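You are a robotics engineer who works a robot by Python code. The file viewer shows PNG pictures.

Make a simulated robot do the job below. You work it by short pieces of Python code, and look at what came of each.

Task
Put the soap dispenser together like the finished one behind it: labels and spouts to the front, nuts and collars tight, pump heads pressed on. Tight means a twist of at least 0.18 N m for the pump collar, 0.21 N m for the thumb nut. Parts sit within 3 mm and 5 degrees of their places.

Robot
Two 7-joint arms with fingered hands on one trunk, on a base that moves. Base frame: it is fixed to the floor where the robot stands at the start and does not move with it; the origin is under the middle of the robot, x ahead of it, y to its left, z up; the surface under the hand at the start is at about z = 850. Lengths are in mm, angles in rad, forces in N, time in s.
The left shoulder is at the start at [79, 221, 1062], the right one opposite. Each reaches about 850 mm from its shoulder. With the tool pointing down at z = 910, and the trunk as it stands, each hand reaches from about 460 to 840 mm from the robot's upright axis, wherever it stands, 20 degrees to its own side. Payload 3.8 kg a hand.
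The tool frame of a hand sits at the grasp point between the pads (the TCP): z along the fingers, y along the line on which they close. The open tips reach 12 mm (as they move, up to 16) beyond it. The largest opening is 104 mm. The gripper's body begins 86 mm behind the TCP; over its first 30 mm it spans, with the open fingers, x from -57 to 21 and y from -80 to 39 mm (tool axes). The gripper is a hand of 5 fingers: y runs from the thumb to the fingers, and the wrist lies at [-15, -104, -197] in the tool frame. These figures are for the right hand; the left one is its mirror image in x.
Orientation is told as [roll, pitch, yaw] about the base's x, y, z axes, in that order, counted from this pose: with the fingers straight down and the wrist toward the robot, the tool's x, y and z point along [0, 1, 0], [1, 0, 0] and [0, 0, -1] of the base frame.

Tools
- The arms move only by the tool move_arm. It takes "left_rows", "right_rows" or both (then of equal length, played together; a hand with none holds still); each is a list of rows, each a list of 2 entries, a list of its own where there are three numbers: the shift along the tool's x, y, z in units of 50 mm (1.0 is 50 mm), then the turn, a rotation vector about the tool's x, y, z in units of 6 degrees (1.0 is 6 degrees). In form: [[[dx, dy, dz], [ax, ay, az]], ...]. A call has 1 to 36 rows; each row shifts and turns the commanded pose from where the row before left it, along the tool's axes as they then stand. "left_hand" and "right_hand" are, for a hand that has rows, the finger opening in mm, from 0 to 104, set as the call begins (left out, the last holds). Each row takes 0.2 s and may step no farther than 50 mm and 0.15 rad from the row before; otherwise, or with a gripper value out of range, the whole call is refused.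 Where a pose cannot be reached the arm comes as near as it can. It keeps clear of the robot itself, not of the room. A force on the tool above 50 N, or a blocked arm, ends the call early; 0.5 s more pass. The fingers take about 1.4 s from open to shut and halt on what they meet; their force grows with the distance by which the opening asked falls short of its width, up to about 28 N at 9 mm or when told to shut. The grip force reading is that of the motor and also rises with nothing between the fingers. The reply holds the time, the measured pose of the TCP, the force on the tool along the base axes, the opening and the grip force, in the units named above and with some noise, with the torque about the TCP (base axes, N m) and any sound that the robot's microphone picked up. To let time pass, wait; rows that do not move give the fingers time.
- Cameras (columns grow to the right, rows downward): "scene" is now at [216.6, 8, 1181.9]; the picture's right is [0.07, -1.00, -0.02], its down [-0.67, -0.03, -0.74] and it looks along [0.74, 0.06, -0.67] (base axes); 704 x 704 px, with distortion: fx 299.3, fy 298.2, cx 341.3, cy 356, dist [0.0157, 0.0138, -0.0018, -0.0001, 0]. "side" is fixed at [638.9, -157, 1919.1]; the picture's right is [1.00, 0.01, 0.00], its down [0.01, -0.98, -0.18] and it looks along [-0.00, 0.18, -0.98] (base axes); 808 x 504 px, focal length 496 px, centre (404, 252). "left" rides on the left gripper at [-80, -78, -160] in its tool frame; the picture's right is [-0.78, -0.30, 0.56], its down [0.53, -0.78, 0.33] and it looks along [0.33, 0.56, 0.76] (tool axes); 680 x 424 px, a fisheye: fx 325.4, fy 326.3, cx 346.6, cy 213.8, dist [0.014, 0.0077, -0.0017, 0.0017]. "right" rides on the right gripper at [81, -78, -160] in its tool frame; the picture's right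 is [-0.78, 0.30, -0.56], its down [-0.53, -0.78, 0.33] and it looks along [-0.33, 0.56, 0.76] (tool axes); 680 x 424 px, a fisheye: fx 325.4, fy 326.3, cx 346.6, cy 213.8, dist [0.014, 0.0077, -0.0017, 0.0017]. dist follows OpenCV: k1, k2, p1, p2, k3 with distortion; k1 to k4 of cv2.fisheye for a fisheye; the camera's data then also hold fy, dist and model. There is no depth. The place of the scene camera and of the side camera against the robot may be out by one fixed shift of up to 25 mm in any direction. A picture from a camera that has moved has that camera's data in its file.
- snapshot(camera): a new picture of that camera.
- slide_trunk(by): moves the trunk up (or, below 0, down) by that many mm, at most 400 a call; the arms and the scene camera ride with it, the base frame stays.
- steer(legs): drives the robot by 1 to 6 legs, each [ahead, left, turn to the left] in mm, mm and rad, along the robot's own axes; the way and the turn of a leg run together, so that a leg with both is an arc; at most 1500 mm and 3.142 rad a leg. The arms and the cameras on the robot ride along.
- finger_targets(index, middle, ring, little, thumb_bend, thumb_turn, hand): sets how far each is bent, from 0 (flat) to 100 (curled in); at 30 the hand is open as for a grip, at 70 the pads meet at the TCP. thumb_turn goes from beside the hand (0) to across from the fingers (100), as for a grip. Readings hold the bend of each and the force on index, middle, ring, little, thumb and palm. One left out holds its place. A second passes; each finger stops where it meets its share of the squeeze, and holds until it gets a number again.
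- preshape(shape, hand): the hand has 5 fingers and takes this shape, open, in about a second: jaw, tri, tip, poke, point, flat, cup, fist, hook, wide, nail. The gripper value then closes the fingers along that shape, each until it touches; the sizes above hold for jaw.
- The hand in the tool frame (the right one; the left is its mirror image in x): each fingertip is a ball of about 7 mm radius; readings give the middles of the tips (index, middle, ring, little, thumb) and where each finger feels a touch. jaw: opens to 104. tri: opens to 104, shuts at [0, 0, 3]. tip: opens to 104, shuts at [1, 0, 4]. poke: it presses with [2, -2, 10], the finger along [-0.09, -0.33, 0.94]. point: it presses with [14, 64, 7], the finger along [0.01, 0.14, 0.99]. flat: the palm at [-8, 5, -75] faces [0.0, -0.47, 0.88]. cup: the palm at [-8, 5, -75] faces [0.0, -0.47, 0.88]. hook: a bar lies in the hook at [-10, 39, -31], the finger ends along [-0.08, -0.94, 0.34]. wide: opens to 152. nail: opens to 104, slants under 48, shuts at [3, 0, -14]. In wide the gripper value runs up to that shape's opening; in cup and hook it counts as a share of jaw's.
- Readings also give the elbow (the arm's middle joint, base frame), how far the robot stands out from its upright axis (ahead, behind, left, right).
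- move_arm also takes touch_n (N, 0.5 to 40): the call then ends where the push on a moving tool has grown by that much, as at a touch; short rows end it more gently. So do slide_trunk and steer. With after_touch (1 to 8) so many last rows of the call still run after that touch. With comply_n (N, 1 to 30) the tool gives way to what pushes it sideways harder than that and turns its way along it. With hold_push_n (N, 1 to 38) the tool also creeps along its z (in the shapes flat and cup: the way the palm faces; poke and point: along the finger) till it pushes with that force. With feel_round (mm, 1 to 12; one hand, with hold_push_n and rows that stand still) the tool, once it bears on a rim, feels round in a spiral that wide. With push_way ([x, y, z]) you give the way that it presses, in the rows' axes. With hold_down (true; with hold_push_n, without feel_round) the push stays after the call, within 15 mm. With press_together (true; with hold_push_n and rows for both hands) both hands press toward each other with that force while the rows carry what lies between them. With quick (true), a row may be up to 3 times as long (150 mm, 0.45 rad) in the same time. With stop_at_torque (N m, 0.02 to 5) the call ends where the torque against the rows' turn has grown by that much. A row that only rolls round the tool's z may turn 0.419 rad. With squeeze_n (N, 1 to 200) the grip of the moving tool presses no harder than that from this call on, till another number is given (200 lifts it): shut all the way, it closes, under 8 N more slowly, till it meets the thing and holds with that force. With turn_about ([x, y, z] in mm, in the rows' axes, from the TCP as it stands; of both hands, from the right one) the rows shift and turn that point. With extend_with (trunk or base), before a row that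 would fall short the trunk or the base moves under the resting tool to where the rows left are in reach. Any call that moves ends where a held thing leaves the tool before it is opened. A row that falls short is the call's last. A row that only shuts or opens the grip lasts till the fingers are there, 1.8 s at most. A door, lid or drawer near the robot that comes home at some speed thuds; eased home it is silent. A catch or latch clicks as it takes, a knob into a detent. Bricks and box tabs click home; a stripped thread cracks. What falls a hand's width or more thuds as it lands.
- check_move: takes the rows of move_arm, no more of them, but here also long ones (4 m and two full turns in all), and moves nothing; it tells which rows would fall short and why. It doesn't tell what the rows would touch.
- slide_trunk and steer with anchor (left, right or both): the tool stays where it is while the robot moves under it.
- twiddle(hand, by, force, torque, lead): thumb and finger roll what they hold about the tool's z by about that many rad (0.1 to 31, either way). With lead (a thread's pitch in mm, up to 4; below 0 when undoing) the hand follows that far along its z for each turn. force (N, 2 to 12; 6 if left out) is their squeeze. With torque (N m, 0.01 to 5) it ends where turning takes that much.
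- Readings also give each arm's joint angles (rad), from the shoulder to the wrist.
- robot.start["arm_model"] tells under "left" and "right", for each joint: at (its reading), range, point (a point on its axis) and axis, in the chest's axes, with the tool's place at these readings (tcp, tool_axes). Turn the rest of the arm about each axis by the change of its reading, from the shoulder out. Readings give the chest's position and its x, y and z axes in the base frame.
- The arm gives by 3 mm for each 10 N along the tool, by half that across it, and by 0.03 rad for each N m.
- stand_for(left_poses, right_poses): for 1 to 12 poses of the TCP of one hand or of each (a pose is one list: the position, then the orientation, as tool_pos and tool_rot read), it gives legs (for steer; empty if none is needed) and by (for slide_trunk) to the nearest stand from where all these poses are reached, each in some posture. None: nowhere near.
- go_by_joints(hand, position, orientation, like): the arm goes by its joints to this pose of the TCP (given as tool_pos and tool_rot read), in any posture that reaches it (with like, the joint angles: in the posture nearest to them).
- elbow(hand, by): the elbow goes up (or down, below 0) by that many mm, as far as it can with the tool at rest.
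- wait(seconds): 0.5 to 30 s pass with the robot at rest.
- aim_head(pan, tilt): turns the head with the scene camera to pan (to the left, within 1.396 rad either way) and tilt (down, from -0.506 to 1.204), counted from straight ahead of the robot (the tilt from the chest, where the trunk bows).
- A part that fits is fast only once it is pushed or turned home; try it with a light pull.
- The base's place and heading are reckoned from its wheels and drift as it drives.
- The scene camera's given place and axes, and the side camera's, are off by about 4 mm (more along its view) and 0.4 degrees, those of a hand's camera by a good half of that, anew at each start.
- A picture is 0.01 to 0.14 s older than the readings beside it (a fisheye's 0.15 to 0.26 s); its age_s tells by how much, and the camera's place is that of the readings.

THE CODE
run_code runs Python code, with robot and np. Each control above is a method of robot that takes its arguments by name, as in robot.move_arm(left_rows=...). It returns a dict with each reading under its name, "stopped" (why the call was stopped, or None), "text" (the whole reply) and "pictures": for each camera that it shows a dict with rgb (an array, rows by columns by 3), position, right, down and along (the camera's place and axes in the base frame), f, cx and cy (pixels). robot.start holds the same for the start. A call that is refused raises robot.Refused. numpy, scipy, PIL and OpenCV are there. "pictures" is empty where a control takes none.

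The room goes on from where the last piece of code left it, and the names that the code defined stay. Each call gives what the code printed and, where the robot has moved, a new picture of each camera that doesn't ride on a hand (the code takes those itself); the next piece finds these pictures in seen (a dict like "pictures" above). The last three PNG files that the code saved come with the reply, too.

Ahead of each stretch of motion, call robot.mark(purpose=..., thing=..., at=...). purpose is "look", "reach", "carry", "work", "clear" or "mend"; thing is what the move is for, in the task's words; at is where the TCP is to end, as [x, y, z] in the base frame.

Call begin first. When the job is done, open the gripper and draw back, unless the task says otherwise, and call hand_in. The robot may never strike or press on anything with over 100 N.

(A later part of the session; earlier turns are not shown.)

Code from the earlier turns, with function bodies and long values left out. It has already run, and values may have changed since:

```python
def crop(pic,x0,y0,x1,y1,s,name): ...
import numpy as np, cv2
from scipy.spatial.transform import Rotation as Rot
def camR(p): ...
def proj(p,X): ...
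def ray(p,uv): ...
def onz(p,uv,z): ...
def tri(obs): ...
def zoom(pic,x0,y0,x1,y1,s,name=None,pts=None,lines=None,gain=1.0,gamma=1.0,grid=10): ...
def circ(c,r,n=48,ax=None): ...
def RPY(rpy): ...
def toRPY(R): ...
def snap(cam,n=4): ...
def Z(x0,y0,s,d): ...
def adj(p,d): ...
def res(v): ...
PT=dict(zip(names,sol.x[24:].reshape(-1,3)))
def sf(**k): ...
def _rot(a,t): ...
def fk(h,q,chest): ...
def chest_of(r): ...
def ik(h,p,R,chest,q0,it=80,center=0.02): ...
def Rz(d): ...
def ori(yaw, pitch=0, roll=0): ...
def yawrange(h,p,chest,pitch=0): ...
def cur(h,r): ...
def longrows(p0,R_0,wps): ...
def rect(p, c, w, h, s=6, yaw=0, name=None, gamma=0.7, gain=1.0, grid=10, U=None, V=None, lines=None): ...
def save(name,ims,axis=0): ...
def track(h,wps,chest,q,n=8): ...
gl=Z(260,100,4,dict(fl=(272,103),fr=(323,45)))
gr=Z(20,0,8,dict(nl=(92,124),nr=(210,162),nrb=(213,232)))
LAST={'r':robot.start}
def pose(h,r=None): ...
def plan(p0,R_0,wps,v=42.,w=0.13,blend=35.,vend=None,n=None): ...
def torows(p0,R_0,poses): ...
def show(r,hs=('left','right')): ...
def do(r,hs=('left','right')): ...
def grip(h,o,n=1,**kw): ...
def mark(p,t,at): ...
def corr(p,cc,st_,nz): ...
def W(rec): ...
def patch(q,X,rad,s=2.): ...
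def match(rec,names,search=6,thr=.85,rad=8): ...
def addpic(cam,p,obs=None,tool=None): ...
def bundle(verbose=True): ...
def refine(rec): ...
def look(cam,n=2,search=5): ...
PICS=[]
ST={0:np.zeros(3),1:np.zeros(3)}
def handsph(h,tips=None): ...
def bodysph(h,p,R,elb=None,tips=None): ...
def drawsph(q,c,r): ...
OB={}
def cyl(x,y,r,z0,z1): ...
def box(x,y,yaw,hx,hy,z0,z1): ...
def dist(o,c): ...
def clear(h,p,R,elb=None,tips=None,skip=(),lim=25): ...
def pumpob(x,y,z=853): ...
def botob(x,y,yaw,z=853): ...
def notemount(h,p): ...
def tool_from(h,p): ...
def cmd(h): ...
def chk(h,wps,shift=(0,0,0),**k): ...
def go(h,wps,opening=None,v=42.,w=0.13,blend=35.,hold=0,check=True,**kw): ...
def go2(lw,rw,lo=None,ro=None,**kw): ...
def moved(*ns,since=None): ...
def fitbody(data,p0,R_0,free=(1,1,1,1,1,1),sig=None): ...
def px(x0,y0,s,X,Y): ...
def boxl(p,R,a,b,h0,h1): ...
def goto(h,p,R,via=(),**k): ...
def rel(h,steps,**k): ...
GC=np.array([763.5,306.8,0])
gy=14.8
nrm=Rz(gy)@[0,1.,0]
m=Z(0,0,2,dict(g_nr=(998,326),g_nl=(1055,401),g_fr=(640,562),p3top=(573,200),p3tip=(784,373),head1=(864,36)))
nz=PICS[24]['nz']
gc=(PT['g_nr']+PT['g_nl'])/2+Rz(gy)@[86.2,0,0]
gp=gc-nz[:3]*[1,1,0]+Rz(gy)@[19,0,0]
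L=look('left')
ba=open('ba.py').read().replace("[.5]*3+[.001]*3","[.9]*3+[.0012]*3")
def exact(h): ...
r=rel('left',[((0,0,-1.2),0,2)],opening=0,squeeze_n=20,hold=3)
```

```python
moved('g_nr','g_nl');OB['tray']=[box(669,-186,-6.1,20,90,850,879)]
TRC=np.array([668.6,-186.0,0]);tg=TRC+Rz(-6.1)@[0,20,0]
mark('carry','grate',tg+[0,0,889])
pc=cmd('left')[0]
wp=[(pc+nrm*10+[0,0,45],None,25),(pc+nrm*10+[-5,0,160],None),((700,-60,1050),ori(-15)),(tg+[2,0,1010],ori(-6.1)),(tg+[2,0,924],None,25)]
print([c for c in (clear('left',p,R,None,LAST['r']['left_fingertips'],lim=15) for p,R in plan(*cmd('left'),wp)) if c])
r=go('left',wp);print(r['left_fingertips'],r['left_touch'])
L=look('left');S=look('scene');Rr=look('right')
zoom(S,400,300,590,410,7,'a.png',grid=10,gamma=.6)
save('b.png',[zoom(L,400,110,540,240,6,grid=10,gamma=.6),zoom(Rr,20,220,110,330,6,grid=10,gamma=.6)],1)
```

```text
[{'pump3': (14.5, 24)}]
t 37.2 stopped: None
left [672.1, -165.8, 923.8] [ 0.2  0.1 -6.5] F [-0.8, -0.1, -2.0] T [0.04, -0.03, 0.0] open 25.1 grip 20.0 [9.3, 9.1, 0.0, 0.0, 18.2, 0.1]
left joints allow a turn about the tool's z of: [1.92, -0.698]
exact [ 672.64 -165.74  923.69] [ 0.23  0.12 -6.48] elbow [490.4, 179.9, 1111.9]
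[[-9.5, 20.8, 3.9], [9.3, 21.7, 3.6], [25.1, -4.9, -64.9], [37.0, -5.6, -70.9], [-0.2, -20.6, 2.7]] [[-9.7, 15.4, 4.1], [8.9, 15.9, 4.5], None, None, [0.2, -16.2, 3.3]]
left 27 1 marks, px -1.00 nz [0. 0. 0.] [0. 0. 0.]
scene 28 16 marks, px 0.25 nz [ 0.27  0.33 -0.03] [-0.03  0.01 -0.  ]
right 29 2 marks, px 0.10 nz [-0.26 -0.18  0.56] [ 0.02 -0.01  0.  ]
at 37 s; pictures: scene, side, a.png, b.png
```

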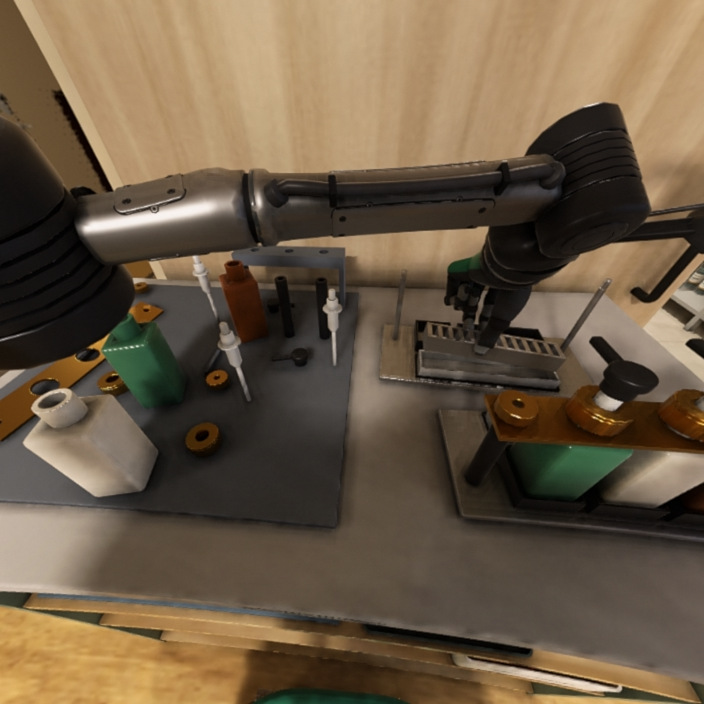

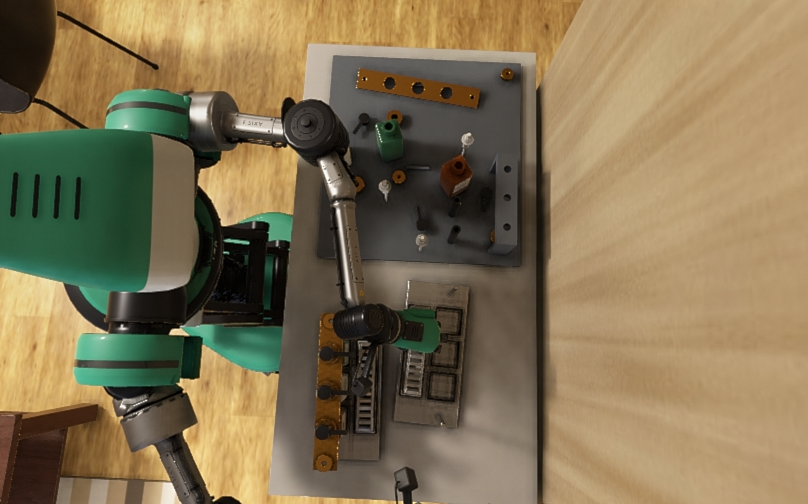

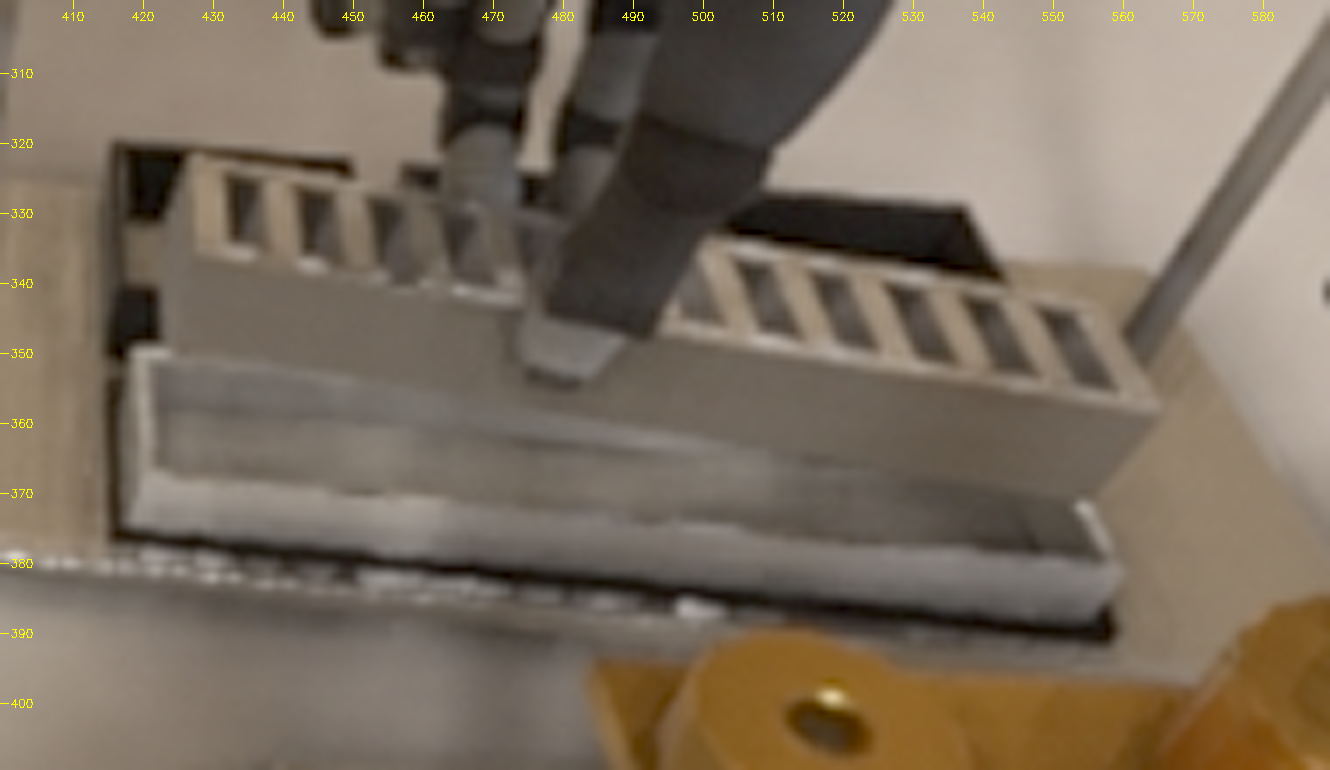

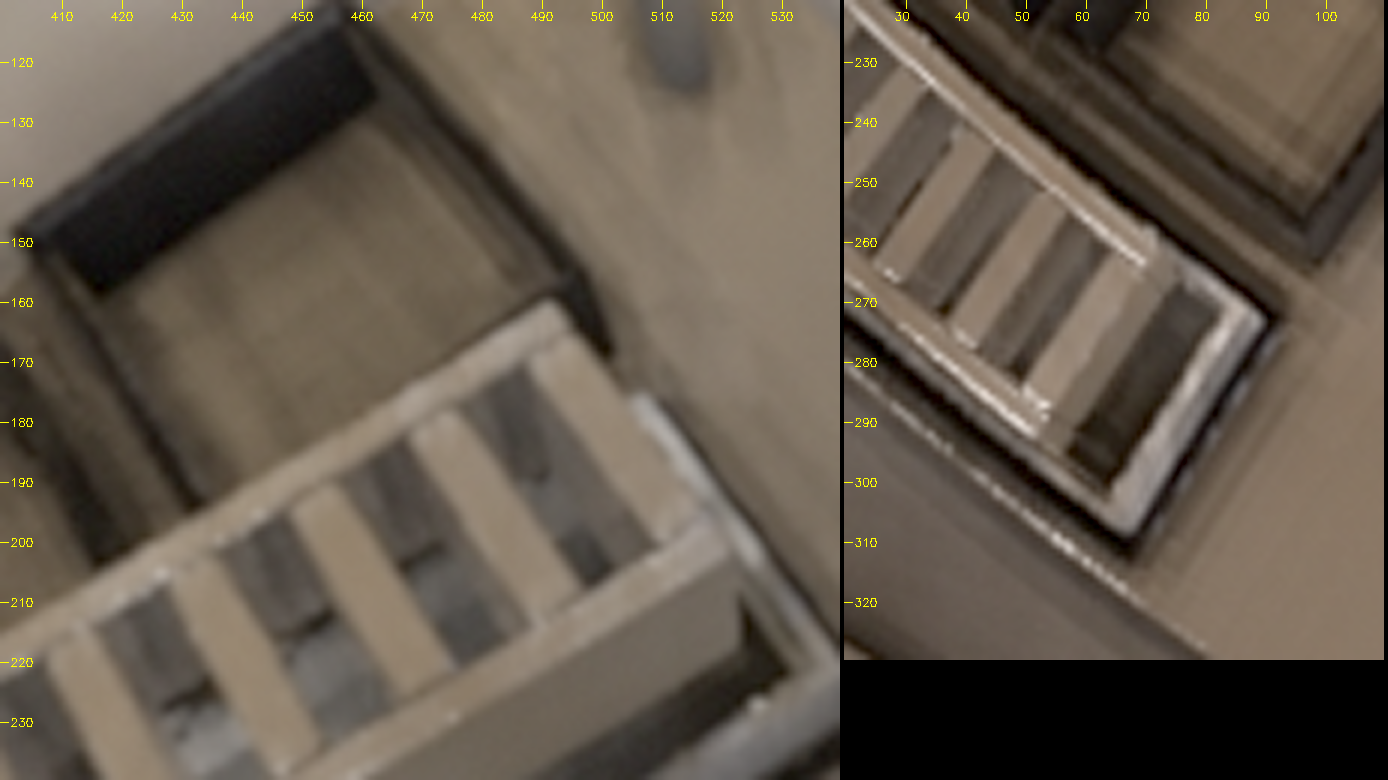

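```python
a,b,h=16.1,86.2,26.
d=[(S,(a,b,h),px(400,300,7,188,152)),(S,(-a,b,h),px(400,300,7,196,258)),(S,(a,-b,h),px(400,300,7,1094,300)),(S,(-a,-b,h),px(400,300,7,1160,408)),(S,(-a,-b,0),px(400,300,7,1098,492)),
(L,(a,-b,h),px(400,110,6,553,297)),(L,(-a,-b,h),px(400,110,6,733,545)),(L,(-a,-b,0),px(400,110,6,738,640)),(Rr,(a,-b,h),px(20,220,6,313,235)),(Rr,(-a,-b,h),px(20,220,6,193,442))]
gp_,gR=fitbody(d,(670,-187,897),Rz(-5))
a,b,h=20.2,90.3,16.5
d=[(S,(a,b,h),px(400,300,7,133,345)),(S,(-a,-b,h),px(400,300,7,1124,568)),(L,(a,-b,h),px(400,110,6,647,394)),(L,(-a,-b,h),px(400,110,6,846,668)),(Rr,(a,-b,h),px(20,220,6,404,303)),(Rr,(-a,-b,3),px(20,220,6,286,535))]
tp,tR=fitbody(d,(670,-187,862),Rz(-6),(1,1,1,0,0,1))
ls=boxl(gp_,gR,16.1,86.2,0,26)+boxl(tp,tR,20.2,90.3,16.5,16.5)
save('a.png',[zoom(L,230,140,560,390,3,grid=20,gamma=.6,lines=[proj(L,l) for l in ls]),zoom(Rr,0,190,110,330,4,grid=20,gamma=.6,lines=[proj(Rr,l) for l in ls])],1)
pe,Re=exact('left');print(gR.T@(pe-gp_))
```

```text
fit [ 672.15 -182.23  895.98] rpy [ 5.05 -0.95 -5.82] res [0.5 0.1 2.5 2.1 2.3 1.2 0.5 1.4 1.2 1.8]
fit [ 668.89 -186.64  862.47] rpy [ 0.    0.   -5.47] res [0.5 1.5 0.5 1.3 0.5 1.2]
[-0.76 18.83 26.18]
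at 37 s; pictures: a.png
```

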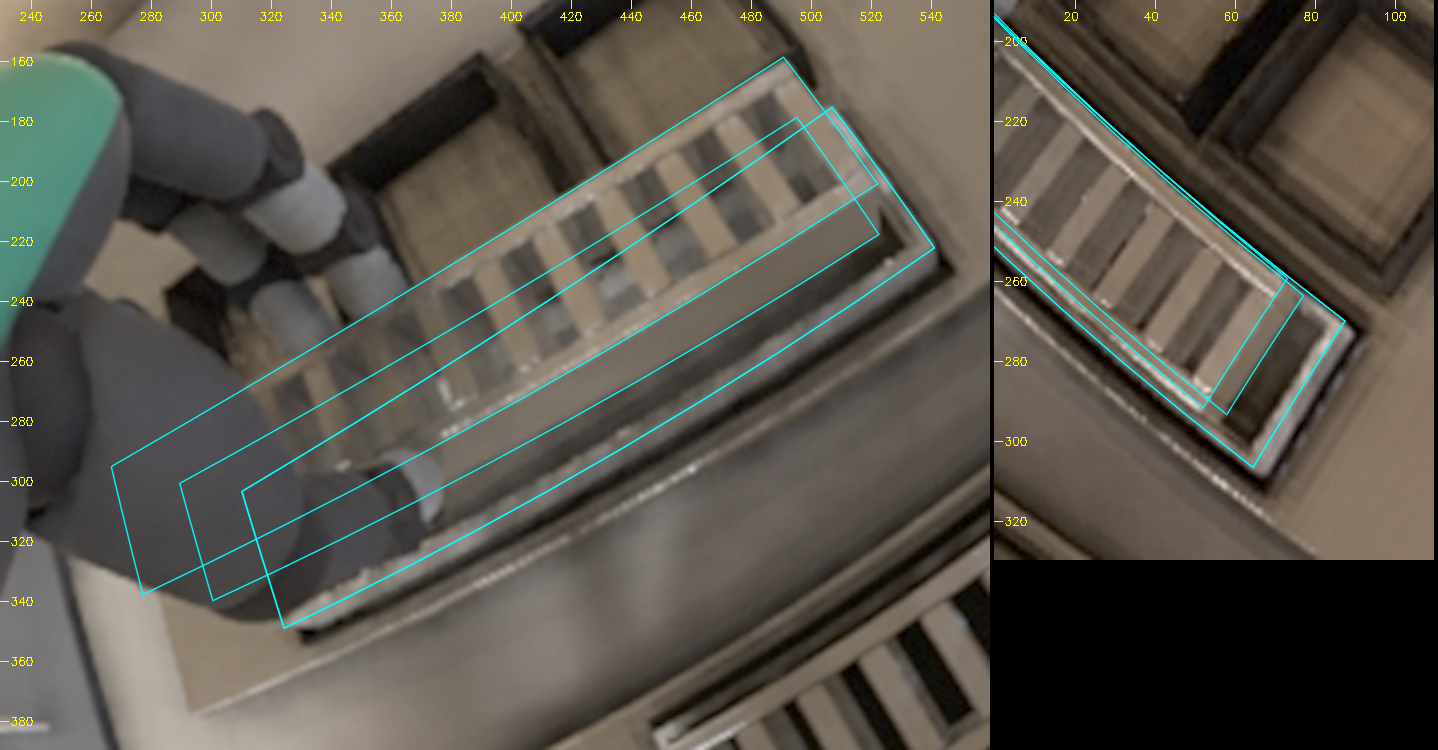

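```python
def bring(h,bp,bR,tp_,tR_,**k):
    """move the hand so that the held body goes from (bp,bR) to (tp_,tR_)"""
    pc,Rc=cmd(h);dR=tR_@bR.T;pe=exact(h)[0]
    return go(h,[(pc+(np.array(tp_,float)+dR@(pe-bp)-pe),dR@Rc,k.pop('sp',8))],**k)
Rt=Rz(-5.7)@Rot.from_euler('x',-.7,degrees=True).as_matrix()
r=bring('left',gp_,gR,(668.8,-186.4,882),Rt,w=.06)
L=look('left');S=look('scene');Rr=look('right')
zoom(S,400,320,590,410,7,'a.png',grid=10,gamma=.6)
save('b.png',[zoom(L,440,140,560,250,7,grid=10,gamma=.6),zoom(Rr,40,245,110,330,8,grid=10,gamma=.6)],1)
```

```text
t 38.5 stopped: None
left [669.8, -168.1, 907.7] [-5.4  1.  -6.2] F [-0.4, -0.8, -1.4] T [0.04, -0.01, 0.01] open 25.2 grip 19.6 [9.2, 9.0, 0.1, 0.0, 18.5, 0.1]
left joints allow a turn about the tool's z of: [2.094, -0.873]
exact [ 669.58 -168.    907.82] [-5.37  0.98 -6.19] elbow [493.6, 195.6, 1097.8]
left 30 3 marks, px 1.22 nz [ 0.56 -0.94 -1.15] [-0.08  0.01  0.05]
scene 31 14 marks, px 0.25 nz [0.36 0.08 0.19] [-0.03  0.03  0.01]
right 32 2 marks, px 0.22 nz [-0.23 -0.42  1.02] [ 0.03 -0.02 -0.05]
at 38 s; pictures: scene, side, a.png, b.png
```

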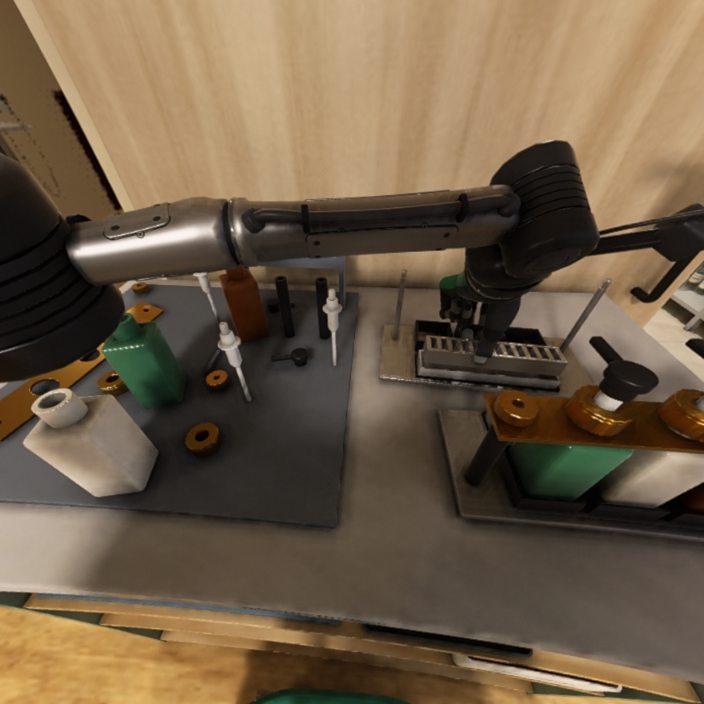

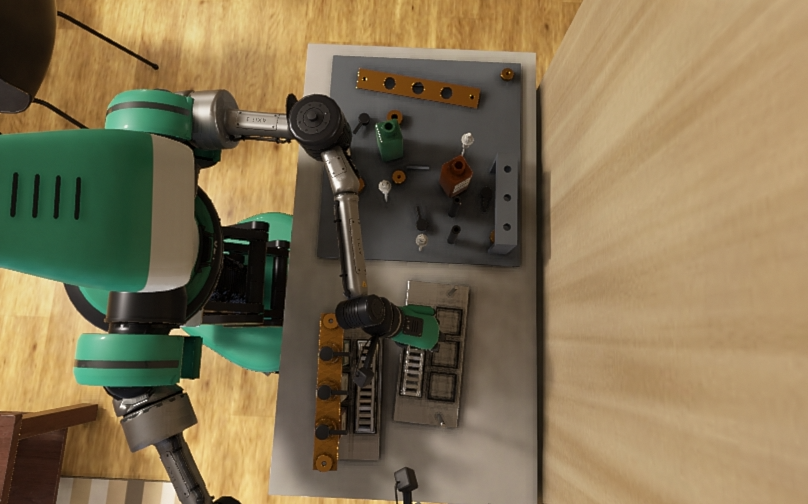

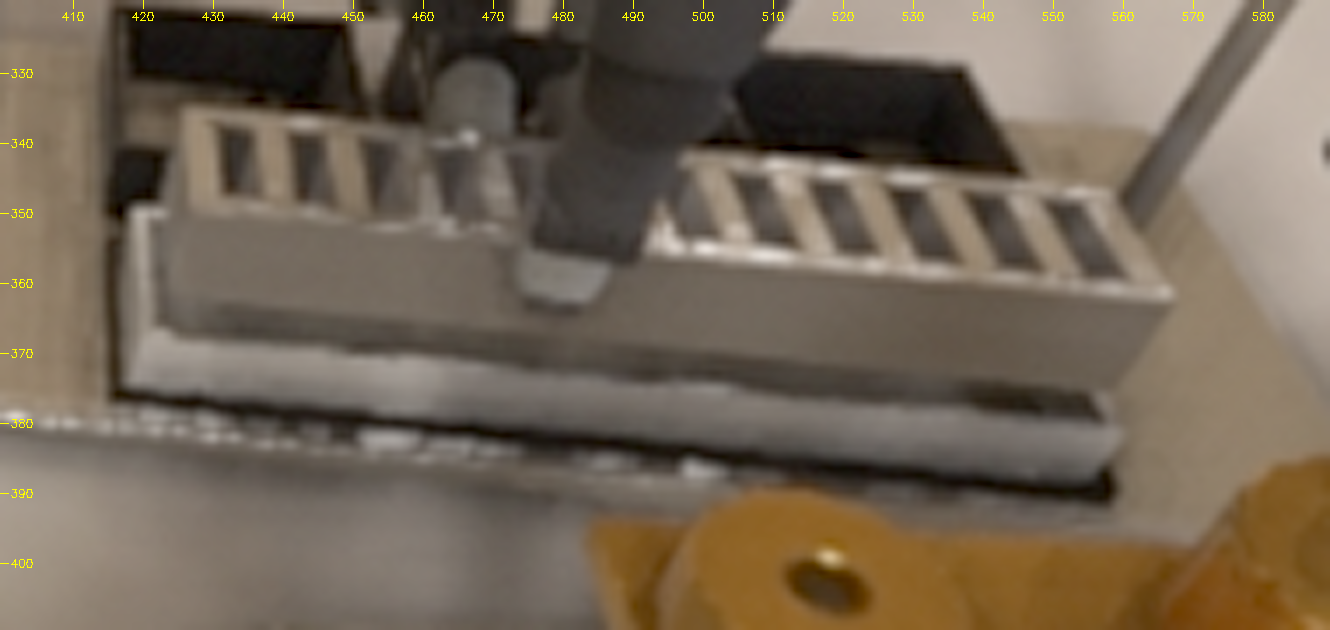

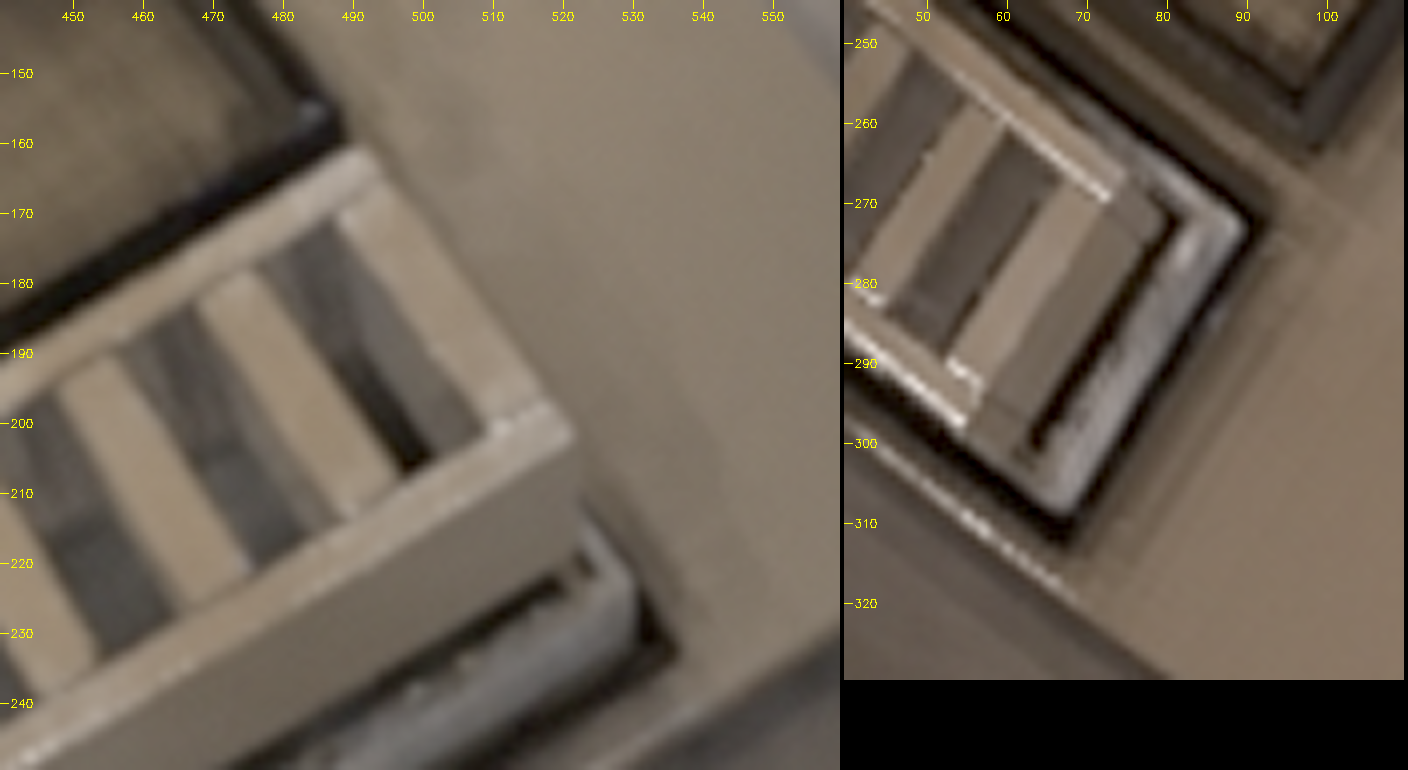

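```python
a,b,h=16.1,86.2,26.
d=[(S,(a,b,h),px(400,320,7,182,104)),(S,(-a,b,h),px(400,320,7,189,212)),(S,(a,-b,h),px(400,320,7,1113,190)),(S,(-a,-b,h),px(400,320,7,1174,295)),(S,(-a,-b,0),px(400,320,7,1112,396)),(S,(-a,b,0),px(400,320,7,166,303)),
(L,(a,-b,h),px(440,140,7,358,145)),(L,(-a,-b,h),px(440,140,7,575,434)),(L,(-a,-b,0),px(440,140,7,578,537)),(Rr,(a,-b,h),px(40,245,8,283,176)),(Rr,(-a,-b,h),px(40,245,8,122,430)),(Rr,(a,-b,0),px(40,245,8,324,222)),(Rr,(-a,-b,0),px(40,245,8,178,462))]
gp_,gR=fitbody(d,(670,-187,882),Rz(-5))
a,b,h=20.2,90.3,16.5
d=[(S,(a,b,h),px(400,320,7,133,203)),(S,(-a,b,h),px(400,320,7,137,335)),(S,(-a,-b,h),px(400,320,7,1124,428)),(L,(-a,-b,h),px(440,140,7,634,582)),(Rr,(a,-b,h),px(40,245,8,378,207)),(Rr,(-a,-b,3),px(40,245,8,218,515))]
tp,tR=fitbody(d,(670,-187,862),Rz(-6),(1,1,1,0,0,1))
for sy in(1,-1):
  for sx in(1,-1): print(sx,sy,tR.T@(gp_+gR@[sx*16.1,sy*86.2,0]-tp))
```

```text
fit [ 668.3  -187.18  882.56] rpy [ 0.11  0.99 -6.06] res [0.6 0.6 0.7 1.9 1.2 0.7 0.9 0.4 3.2 0.6 0.7 0.5 1.2]
fit [ 668.59 -186.56  862.49] rpy [ 0.    0.   -5.73] res [0.4 0.6 1.5 0.7 0.2 0.8]
1 1 [16.37 85.46 19.95]
-1 1 [-15.82  85.65  20.51]
1 -1 [ 15.37 -86.94  19.63]
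-1 -1 [-16.82 -86.75  20.18]
at 38 s; pictures: none, as the robot has not moved
```

```python
r=rel('left',[((.2,.6,-2),.3,2.5),((.2,.6,-14),.3,3.5),((.2,.6,-20),.3,1.5)],touch_n=4,blend=1)
print(r['left_touch'],r['left_fingertips'])
S=look('scene');Rr=look('right')
save('a.png',[zoom(S,400,320,590,410,5,grid=10,gamma=.6),zoom(Rr,20,245,110,330,5,grid=10,gamma=.6)],1)
```

```text
t 40.8 stopped: None
left [671.1, -167.4, 888.2] [-5.3  0.8 -6.1] F [-1.2, 0.8, 0.3] T [0.07, -0.04, 0.0] open 25.2 grip 20.5 [9.7, 11.2, 0.0, 0.0, 20.0, 0.1]
left joints allow a turn about the tool's z of: [2.094, -0.873]
exact [ 671.01 -167.59  888.08] [-5.31  0.79 -6.06] elbow [492.6, 196.9, 1087.1]
[[-8.2, 16.4, 3.4], [9.8, 16.1, 5.1], None, None, [0.4, -15.9, 3.3]] [[-8.8, 19.9, 4.0], [9.4, 19.8, 3.1], [25.6, -4.3, -65.5], [37.0, -5.6, -70.9], [-0.2, -20.6, 2.7]]
scene 33 11 marks, px 0.22 nz [0.21 0.19 0.09] [-0.03  0.01  0.01]
right 34 2 marks, px 0.93 nz [-0.39 -0.17  0.85] [ 0.04 -0.01  0.04]
at 41 s; pictures: scene, side, a.png
```

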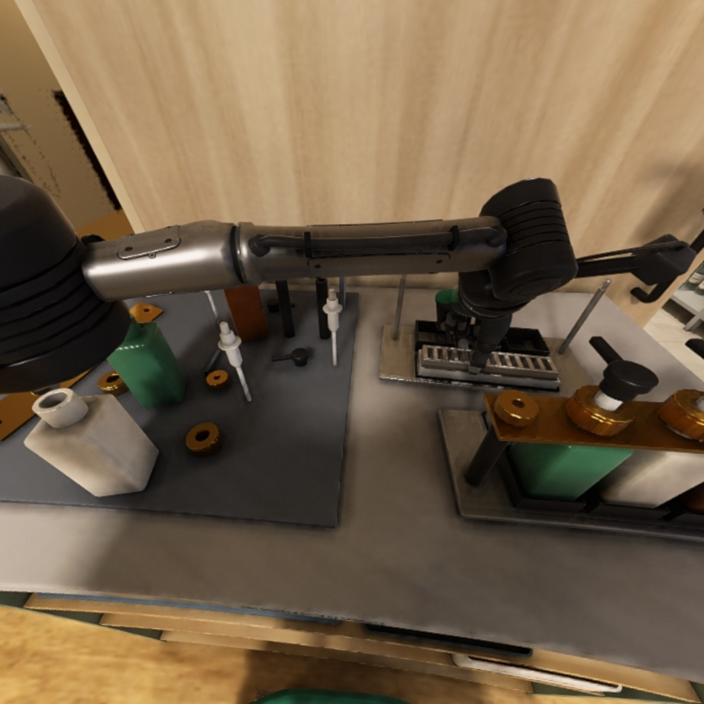

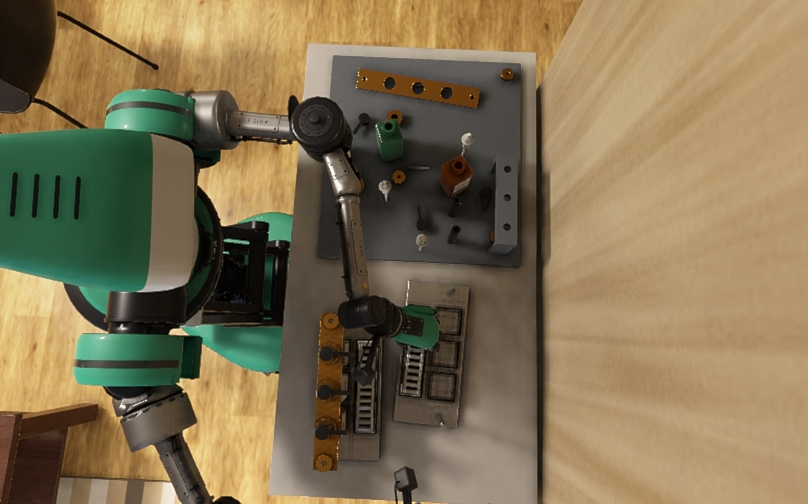

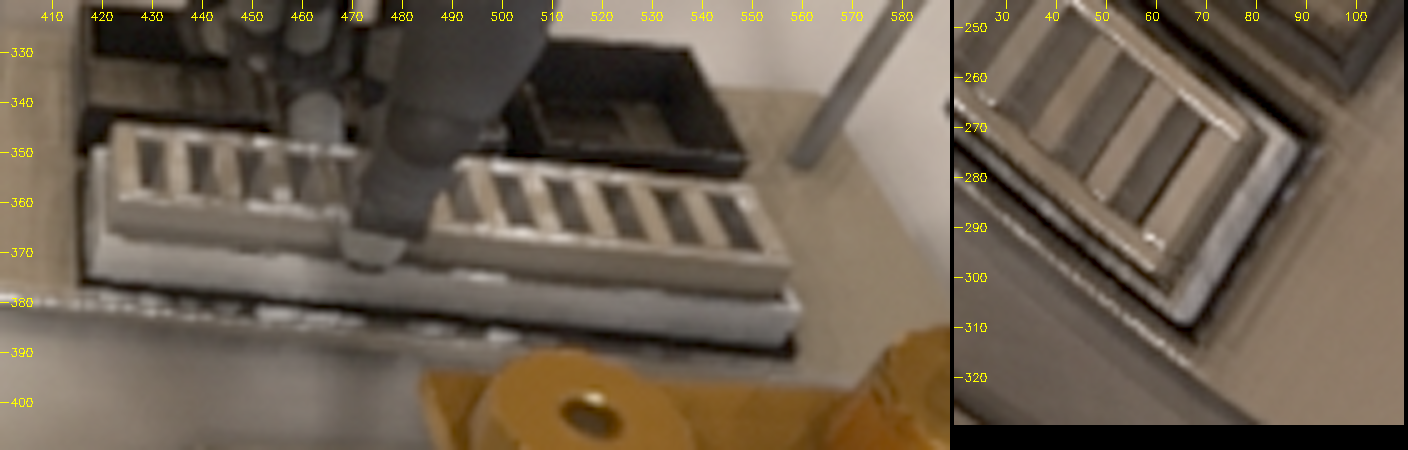

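```python
mark('clear','grate',(671,-167,930))
r=grip('left',35)
OB['tray']=[box(669,-186,-6.1,20,90,850,891)]
for n in list(OB):
    if n.startswith('pump'): OB[n]=pumpob(*PT['p%stop'%n[-1]][:2],z=856)
OB['white']=botob(*PT['wneck'][:2],10,857);OB['green']=botob(*PT['gneck'][:2],18,857);OB['orange']=botob(*PT['oneck'][:2],-57,857)
OB['slA']=[cyl(*PT['slA'][:2],8,853,965)];OB['slB']=[cyl(*PT['slB'][:2],8,853,965)]
OB['rodL']=[cyl(*PT['rodL'][:2],4,850,984)];OB['rodR']=[cyl(*PT['rodR'][:2],4,850,984)]
OB['rack']=[box(*PT['rk2'][:2],-2,21,92,940,964),box(PT['rk2'][0]+3,PT['rk2'][1]+88,-2,21,4,850,964),box(PT['rk2'][0]-3,PT['rk2'][1]-88,-2,21,4,850,964)]
OB['model']=[box(506,-259,-1,23,141,850,972),box(506,-259,-1,15,141,850,989),box(506,-259,-1,17,84,850,996),box(568,-259,-1,22,92,850,892)]+[cyl(506,y,13,990,1025) for y in(-193,-259,-325)]+[box(528,y,0,22,5,1010,1024) for y in(-194,-260,-326)]
OB['pockets']=[box(729,-192,-6,27,94,850,885)]
print(PT['slA'],PT['slB'],PT['rk2'],PT['mhead1'],PT['rodL'],PT['rodR'])
sA=PT['slA'].copy();mark('reach','sleeve',sA-[0,0,4])
wp=[((674,-165,960),ori(-6),30),((700,-90,1030),None),(sA+[0,0,65],ori(-6)),(sA+[0,0,24],None,20)]
tips=LAST['r']['left_fingertips']
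print([c for c in (clear('left',p,R,None,tips,lim=12) for p,R in plan(*cmd('left'),wp)) if c]);print(clear('left',sA-[0,0,4],ori(-6),None,tips))
r=go('left',wp)
L=look('left');S=look('scene')
zoom(L,260,120,520,400,4,'a.png',grid=20,gamma=.5,pts=proj(L,[sA,PT['slB']]));zoom(S,400,320,590,410,5,'b.png',grid=10,gamma=.6);
```

```text
t 42.1 stopped: None
left [670.7, -167.7, 887.9] [-5.4  1.  -6.2] F [-1.1, 0.3, 0.1] T [0.0, -0.03, 0.03] open 34.7 grip 0.0 [0.0, 1.3, 0.0, 0.0, 0.1, 0.1]
left joints allow a turn about the tool's z of: [2.094, -0.873]
[747.5  108.94 964.5 ] [745.43  49.12 964.61] [847.86 115.65 963.64] [ 508.07 -191.94 1024.72] [742.65 -67.84 982.72] [ 717.33 -316.81  982.35]
[{'pockets': (5.8, 30), 'tray': (-3.4, 26)}]
{'orange': (14.9, 36), 'slA': (9.2, 26)}
t 46.1 stopped: None
left [748.2, 109.9, 990.6] [ 0.2  0.3 -6. ] F [1.0, -0.2, 0.3] T [-0.02, 0.0, 0.0] open 34.7 grip 0.1 [0.0, 0.1, 0.0, 0.1, 0.0, 0.0]
left joints allow a turn about the tool's z of: [1.92, -1.92]
exact [748.71 110.24 990.67] [ 0.29  0.32 -5.98] elbow [443.3, 384.2, 1114.1]
left 35 6 marks, px 0.58 nz [-0.86 -0.87 -0.98] [0.08 0.02 0.09]
scene 36 19 marks, px 0.23 nz [0.15 0.09 0.01] [-0.    0.03 -0.  ]
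at 46 s; pictures: scene, side, a.png, b.png
```

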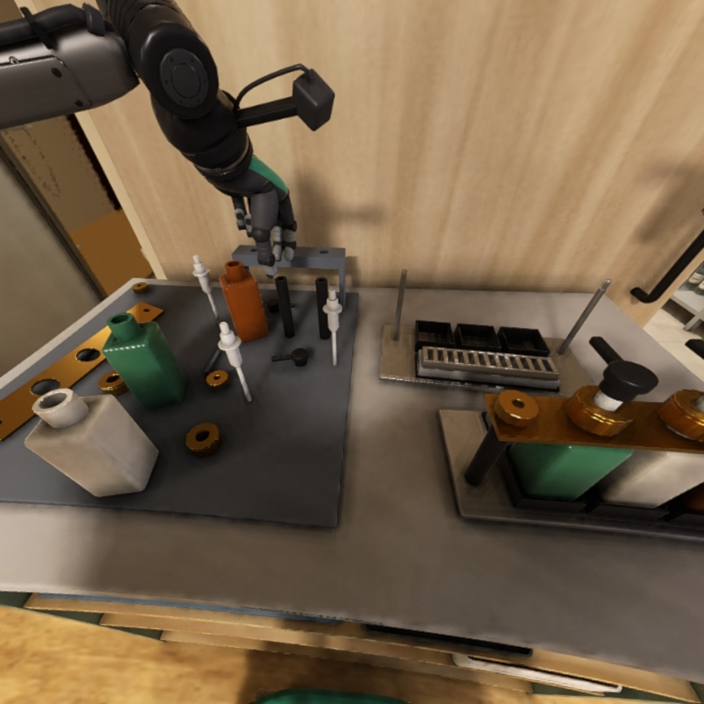

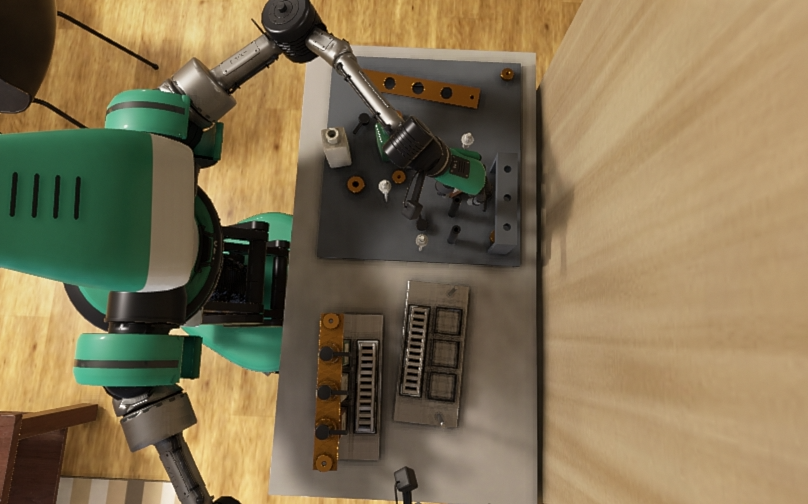

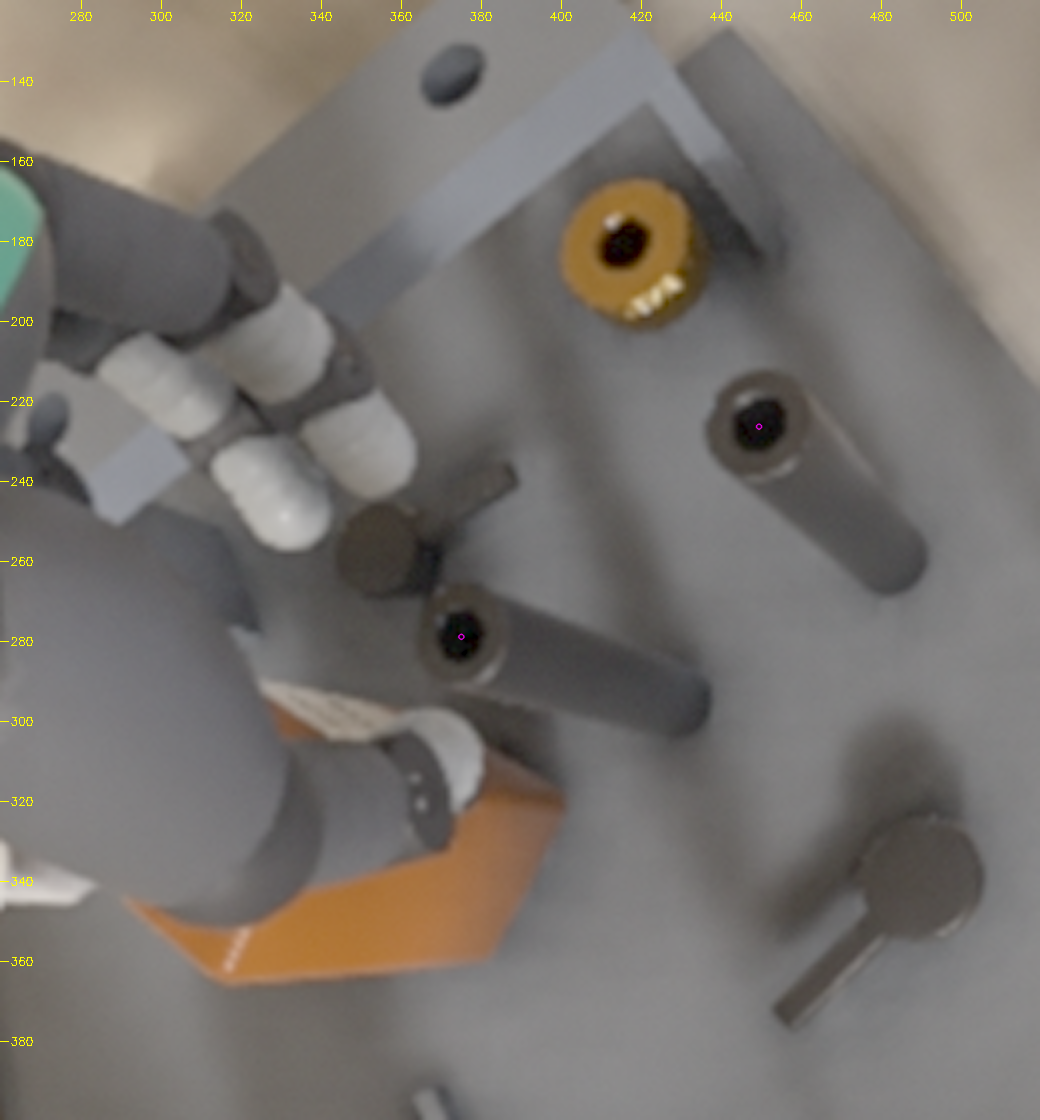

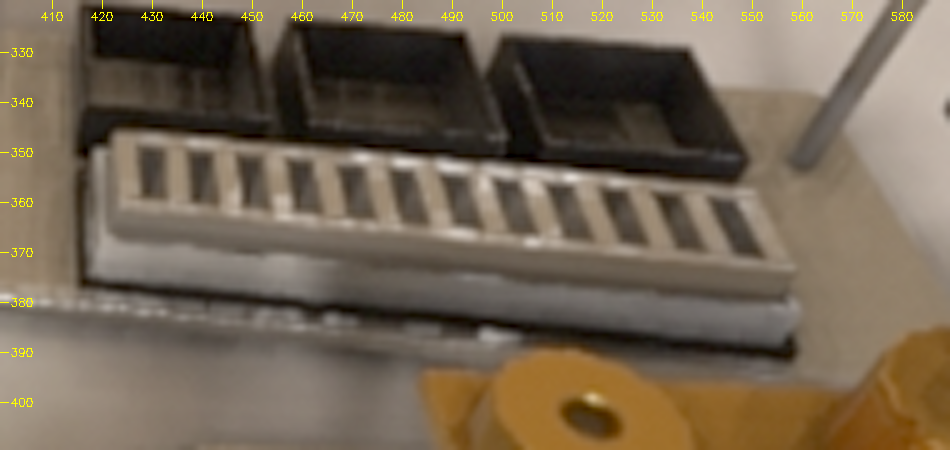

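```python
def truth(h,q):
    """tool pose in the map from a picture whose place was refined on landmarks"""
    rec=q['rec'];a=tool_from(h,rec['p']);nz=rec['nz'];dR=Rot.from_rotvec(nz[3:]).as_matrix();c=np.array(rec['p']['position'])
    p=c+nz[:3]+dR@(a[0]-c);R=dR@a[1];s=ST[rec['st']];Rs=Rz(np.degrees(s[2]))
    return Rs@p+[s[0],s[1],0],Rs@R
def goto(h,p,R,via=(),frm=None,**k):
    pc,Rc=cmd(h);pe,Re=frm or exact(h);dp=pc-pe;dR=Rc@Re.T
    wps=[(np.array(w[0],float)+dp,None if w[1] is None else dR@w[1])+tuple(w[2:]) for w in via]+[(np.array(p,float)+dp,None if R is None else dR@R)+((k.pop('sp'),) if 'sp' in k else ())]
    return go(h,wps,**k)
m=Z(260,120,4,dict(slA=(460,635),slB=(760,425),col3=(623,243),rk3=(452,74),head1=(921,878),head3=(377,548)))
L['rec']['obs'].update(m);L['rec']['man']=set(m);PICS[1]['obs'].update(Z(310,50,6,dict(head3=(1058,855))));PICS[6]['obs'].update(Z(0,0,2,dict(head3=(196,100))))
refine(L['rec']);T=truth('left',L);print(T[0],onz(W(L['rec']),m['slA'],964.5))
Rg=ori(-6);g=sA+[0,0,-4.5]-Rg@[.3,1.6,0]
r=goto('left',g,Rg,frm=T,sp=10)
r=grip('left',0,squeeze_n=10);print(r['left_fingertips'],r['left_touch'])
```

```text
[748.4  110.37 989.3 ] [747.73 109.07 964.5 ]
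t 48.0 stopped: None
left [745.8, 108.4, 959.6] [ 0.  -0.3 -6.1] F [0.2, -0.1, 0.8] T [0.02, 0.01, 0.0] open 34.7 grip 0.0 [0.0, 0.0, 0.0, 0.0, 0.0, 0.1]
left joints allow a turn about the tool's z of: [2.094, -1.92]
exact [745.83 107.74 959.09] [-0.06 -0.28 -6.04] elbow [440.8, 387.7, 1097.5]
t 49.5 stopped: None
left [745.5, 108.2, 959.8] [ 0.  -0.2 -6.1] F [-1.4, 0.1, -0.8] T [0.0, -0.02, -0.03] open 9.8 grip 6.3 [1.2, 1.9, 0.1, 0.1, 2.7, 0.0]
left joints allow a turn about the tool's z of: [2.094, -1.92]
[[-9.3, 10.0, 4.4], [8.4, 9.9, 4.2], [25.8, -6.6, -56.3], [36.9, -8.3, -61.6], [0.4, -16.9, 3.1]] [[-3.9, 6.0, 3.7], [5.7, 5.8, 4.2], None, None, [0.0, -9.5, 3.2]]
at 50 s; pictures: scene, side
```

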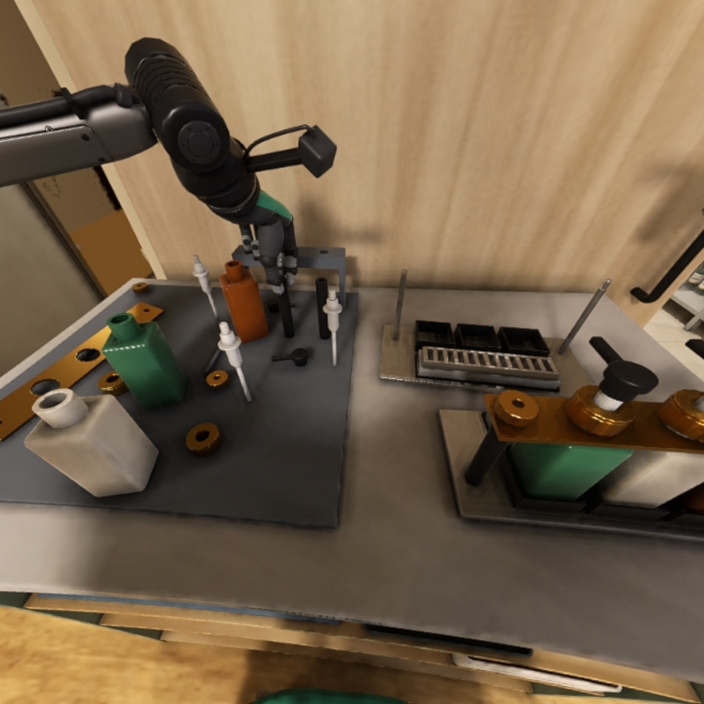

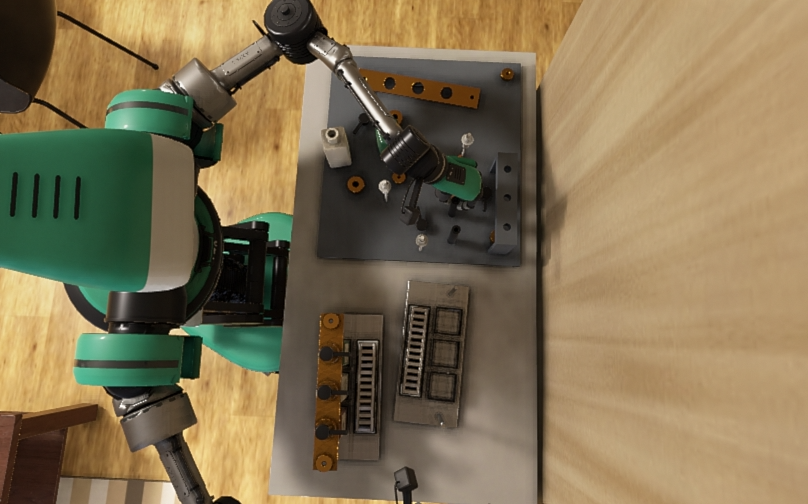

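```python
moved('slA');del OB['slA']
r=grip('left',0,n=2);print(r['left_fingertips'],r['left_touch'])
rod=PT['rodL'].copy();mark('carry','sleeve',(rod[0],rod[1],966))
pc=cmd('left')[0]
wp=[(pc+[0,0,125],None),((rod[0],rod[1]+20,1104),None),((rod[0],rod[1],1092),None,12)]
r=go('left',wp,blend=25);print(r['left_fingertips'],r['left_touch'])
L=look('left');S=look('scene')
u=proj(L,rod)[0];v=proj(S,rod)[0]
save('a.png',[zoom(L,330,220,490,330,6,grid=10,gamma=.5,pts=[u]),zoom(S,v[0]-30,v[1]-100,v[0]+40,v[1]+30,7,grid=10,gamma=.6,pts=[v])],1);print(u,v)
```

```text
t 50.3 stopped: None
left [744.6, 107.7, 960.6] [ 0.  -0.3 -6.1] F [-0.2, 0.0, -0.5] T [-0.02, -0.01, -0.03] open 11.0 grip 7.0 [2.2, 4.1, 0.1, 0.0, 5.5, 0.0]
left joints allow a turn about the tool's z of: [2.094, -1.92]
[[-8.7, 8.9, 3.8], [8.5, 9.1, 4.2], [24.3, -6.6, -61.8], [35.7, -7.3, -67.9], [-0.9, -15.4, 2.2]] [[-4.4, 5.7, 4.8], [5.4, 5.3, 4.2], None, None, [-0.4, -10.2, 1.0]]
t 53.0 stopped: None
left [744.0, -68.5, 1091.5] [ 0.  -0.2 -6.1] F [0.0, 0.4, 0.1] T [0.01, 0.01, 0.03] open 9.2 grip 7.0 [2.8, 4.5, 0.1, 0.1, 5.4, 0.1]
left joints allow a turn about the tool's z of: [1.396, -0.873]
exact [ 743.88  -68.9  1091.22] [-0.06 -0.21 -6.03] elbow [474.0, 216.2, 1174.1]
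[[-8.7, 8.9, 3.8], [9.0, 10.4, 3.6], [25.3, -4.6, -66.4], [37.0, -6.0, -71.2], [-0.3, -15.3, 3.5]] [[-3.8, 5.9, 3.9], [5.5, 6.3, 4.1], None, None, [-0.7, -9.6, 3.6]]
left 37 5 marks, px 0.57 nz [-0.53  0.66  0.62] [ 0.09  0.05 -0.07]
scene 38 19 marks, px 0.30 nz [-0.03  0.57  0.2 ] [-0.06  0.01 -0.02]
[418.98 295.24] [404.36 269.85]
at 53 s; pictures: scene, side, a.png
```

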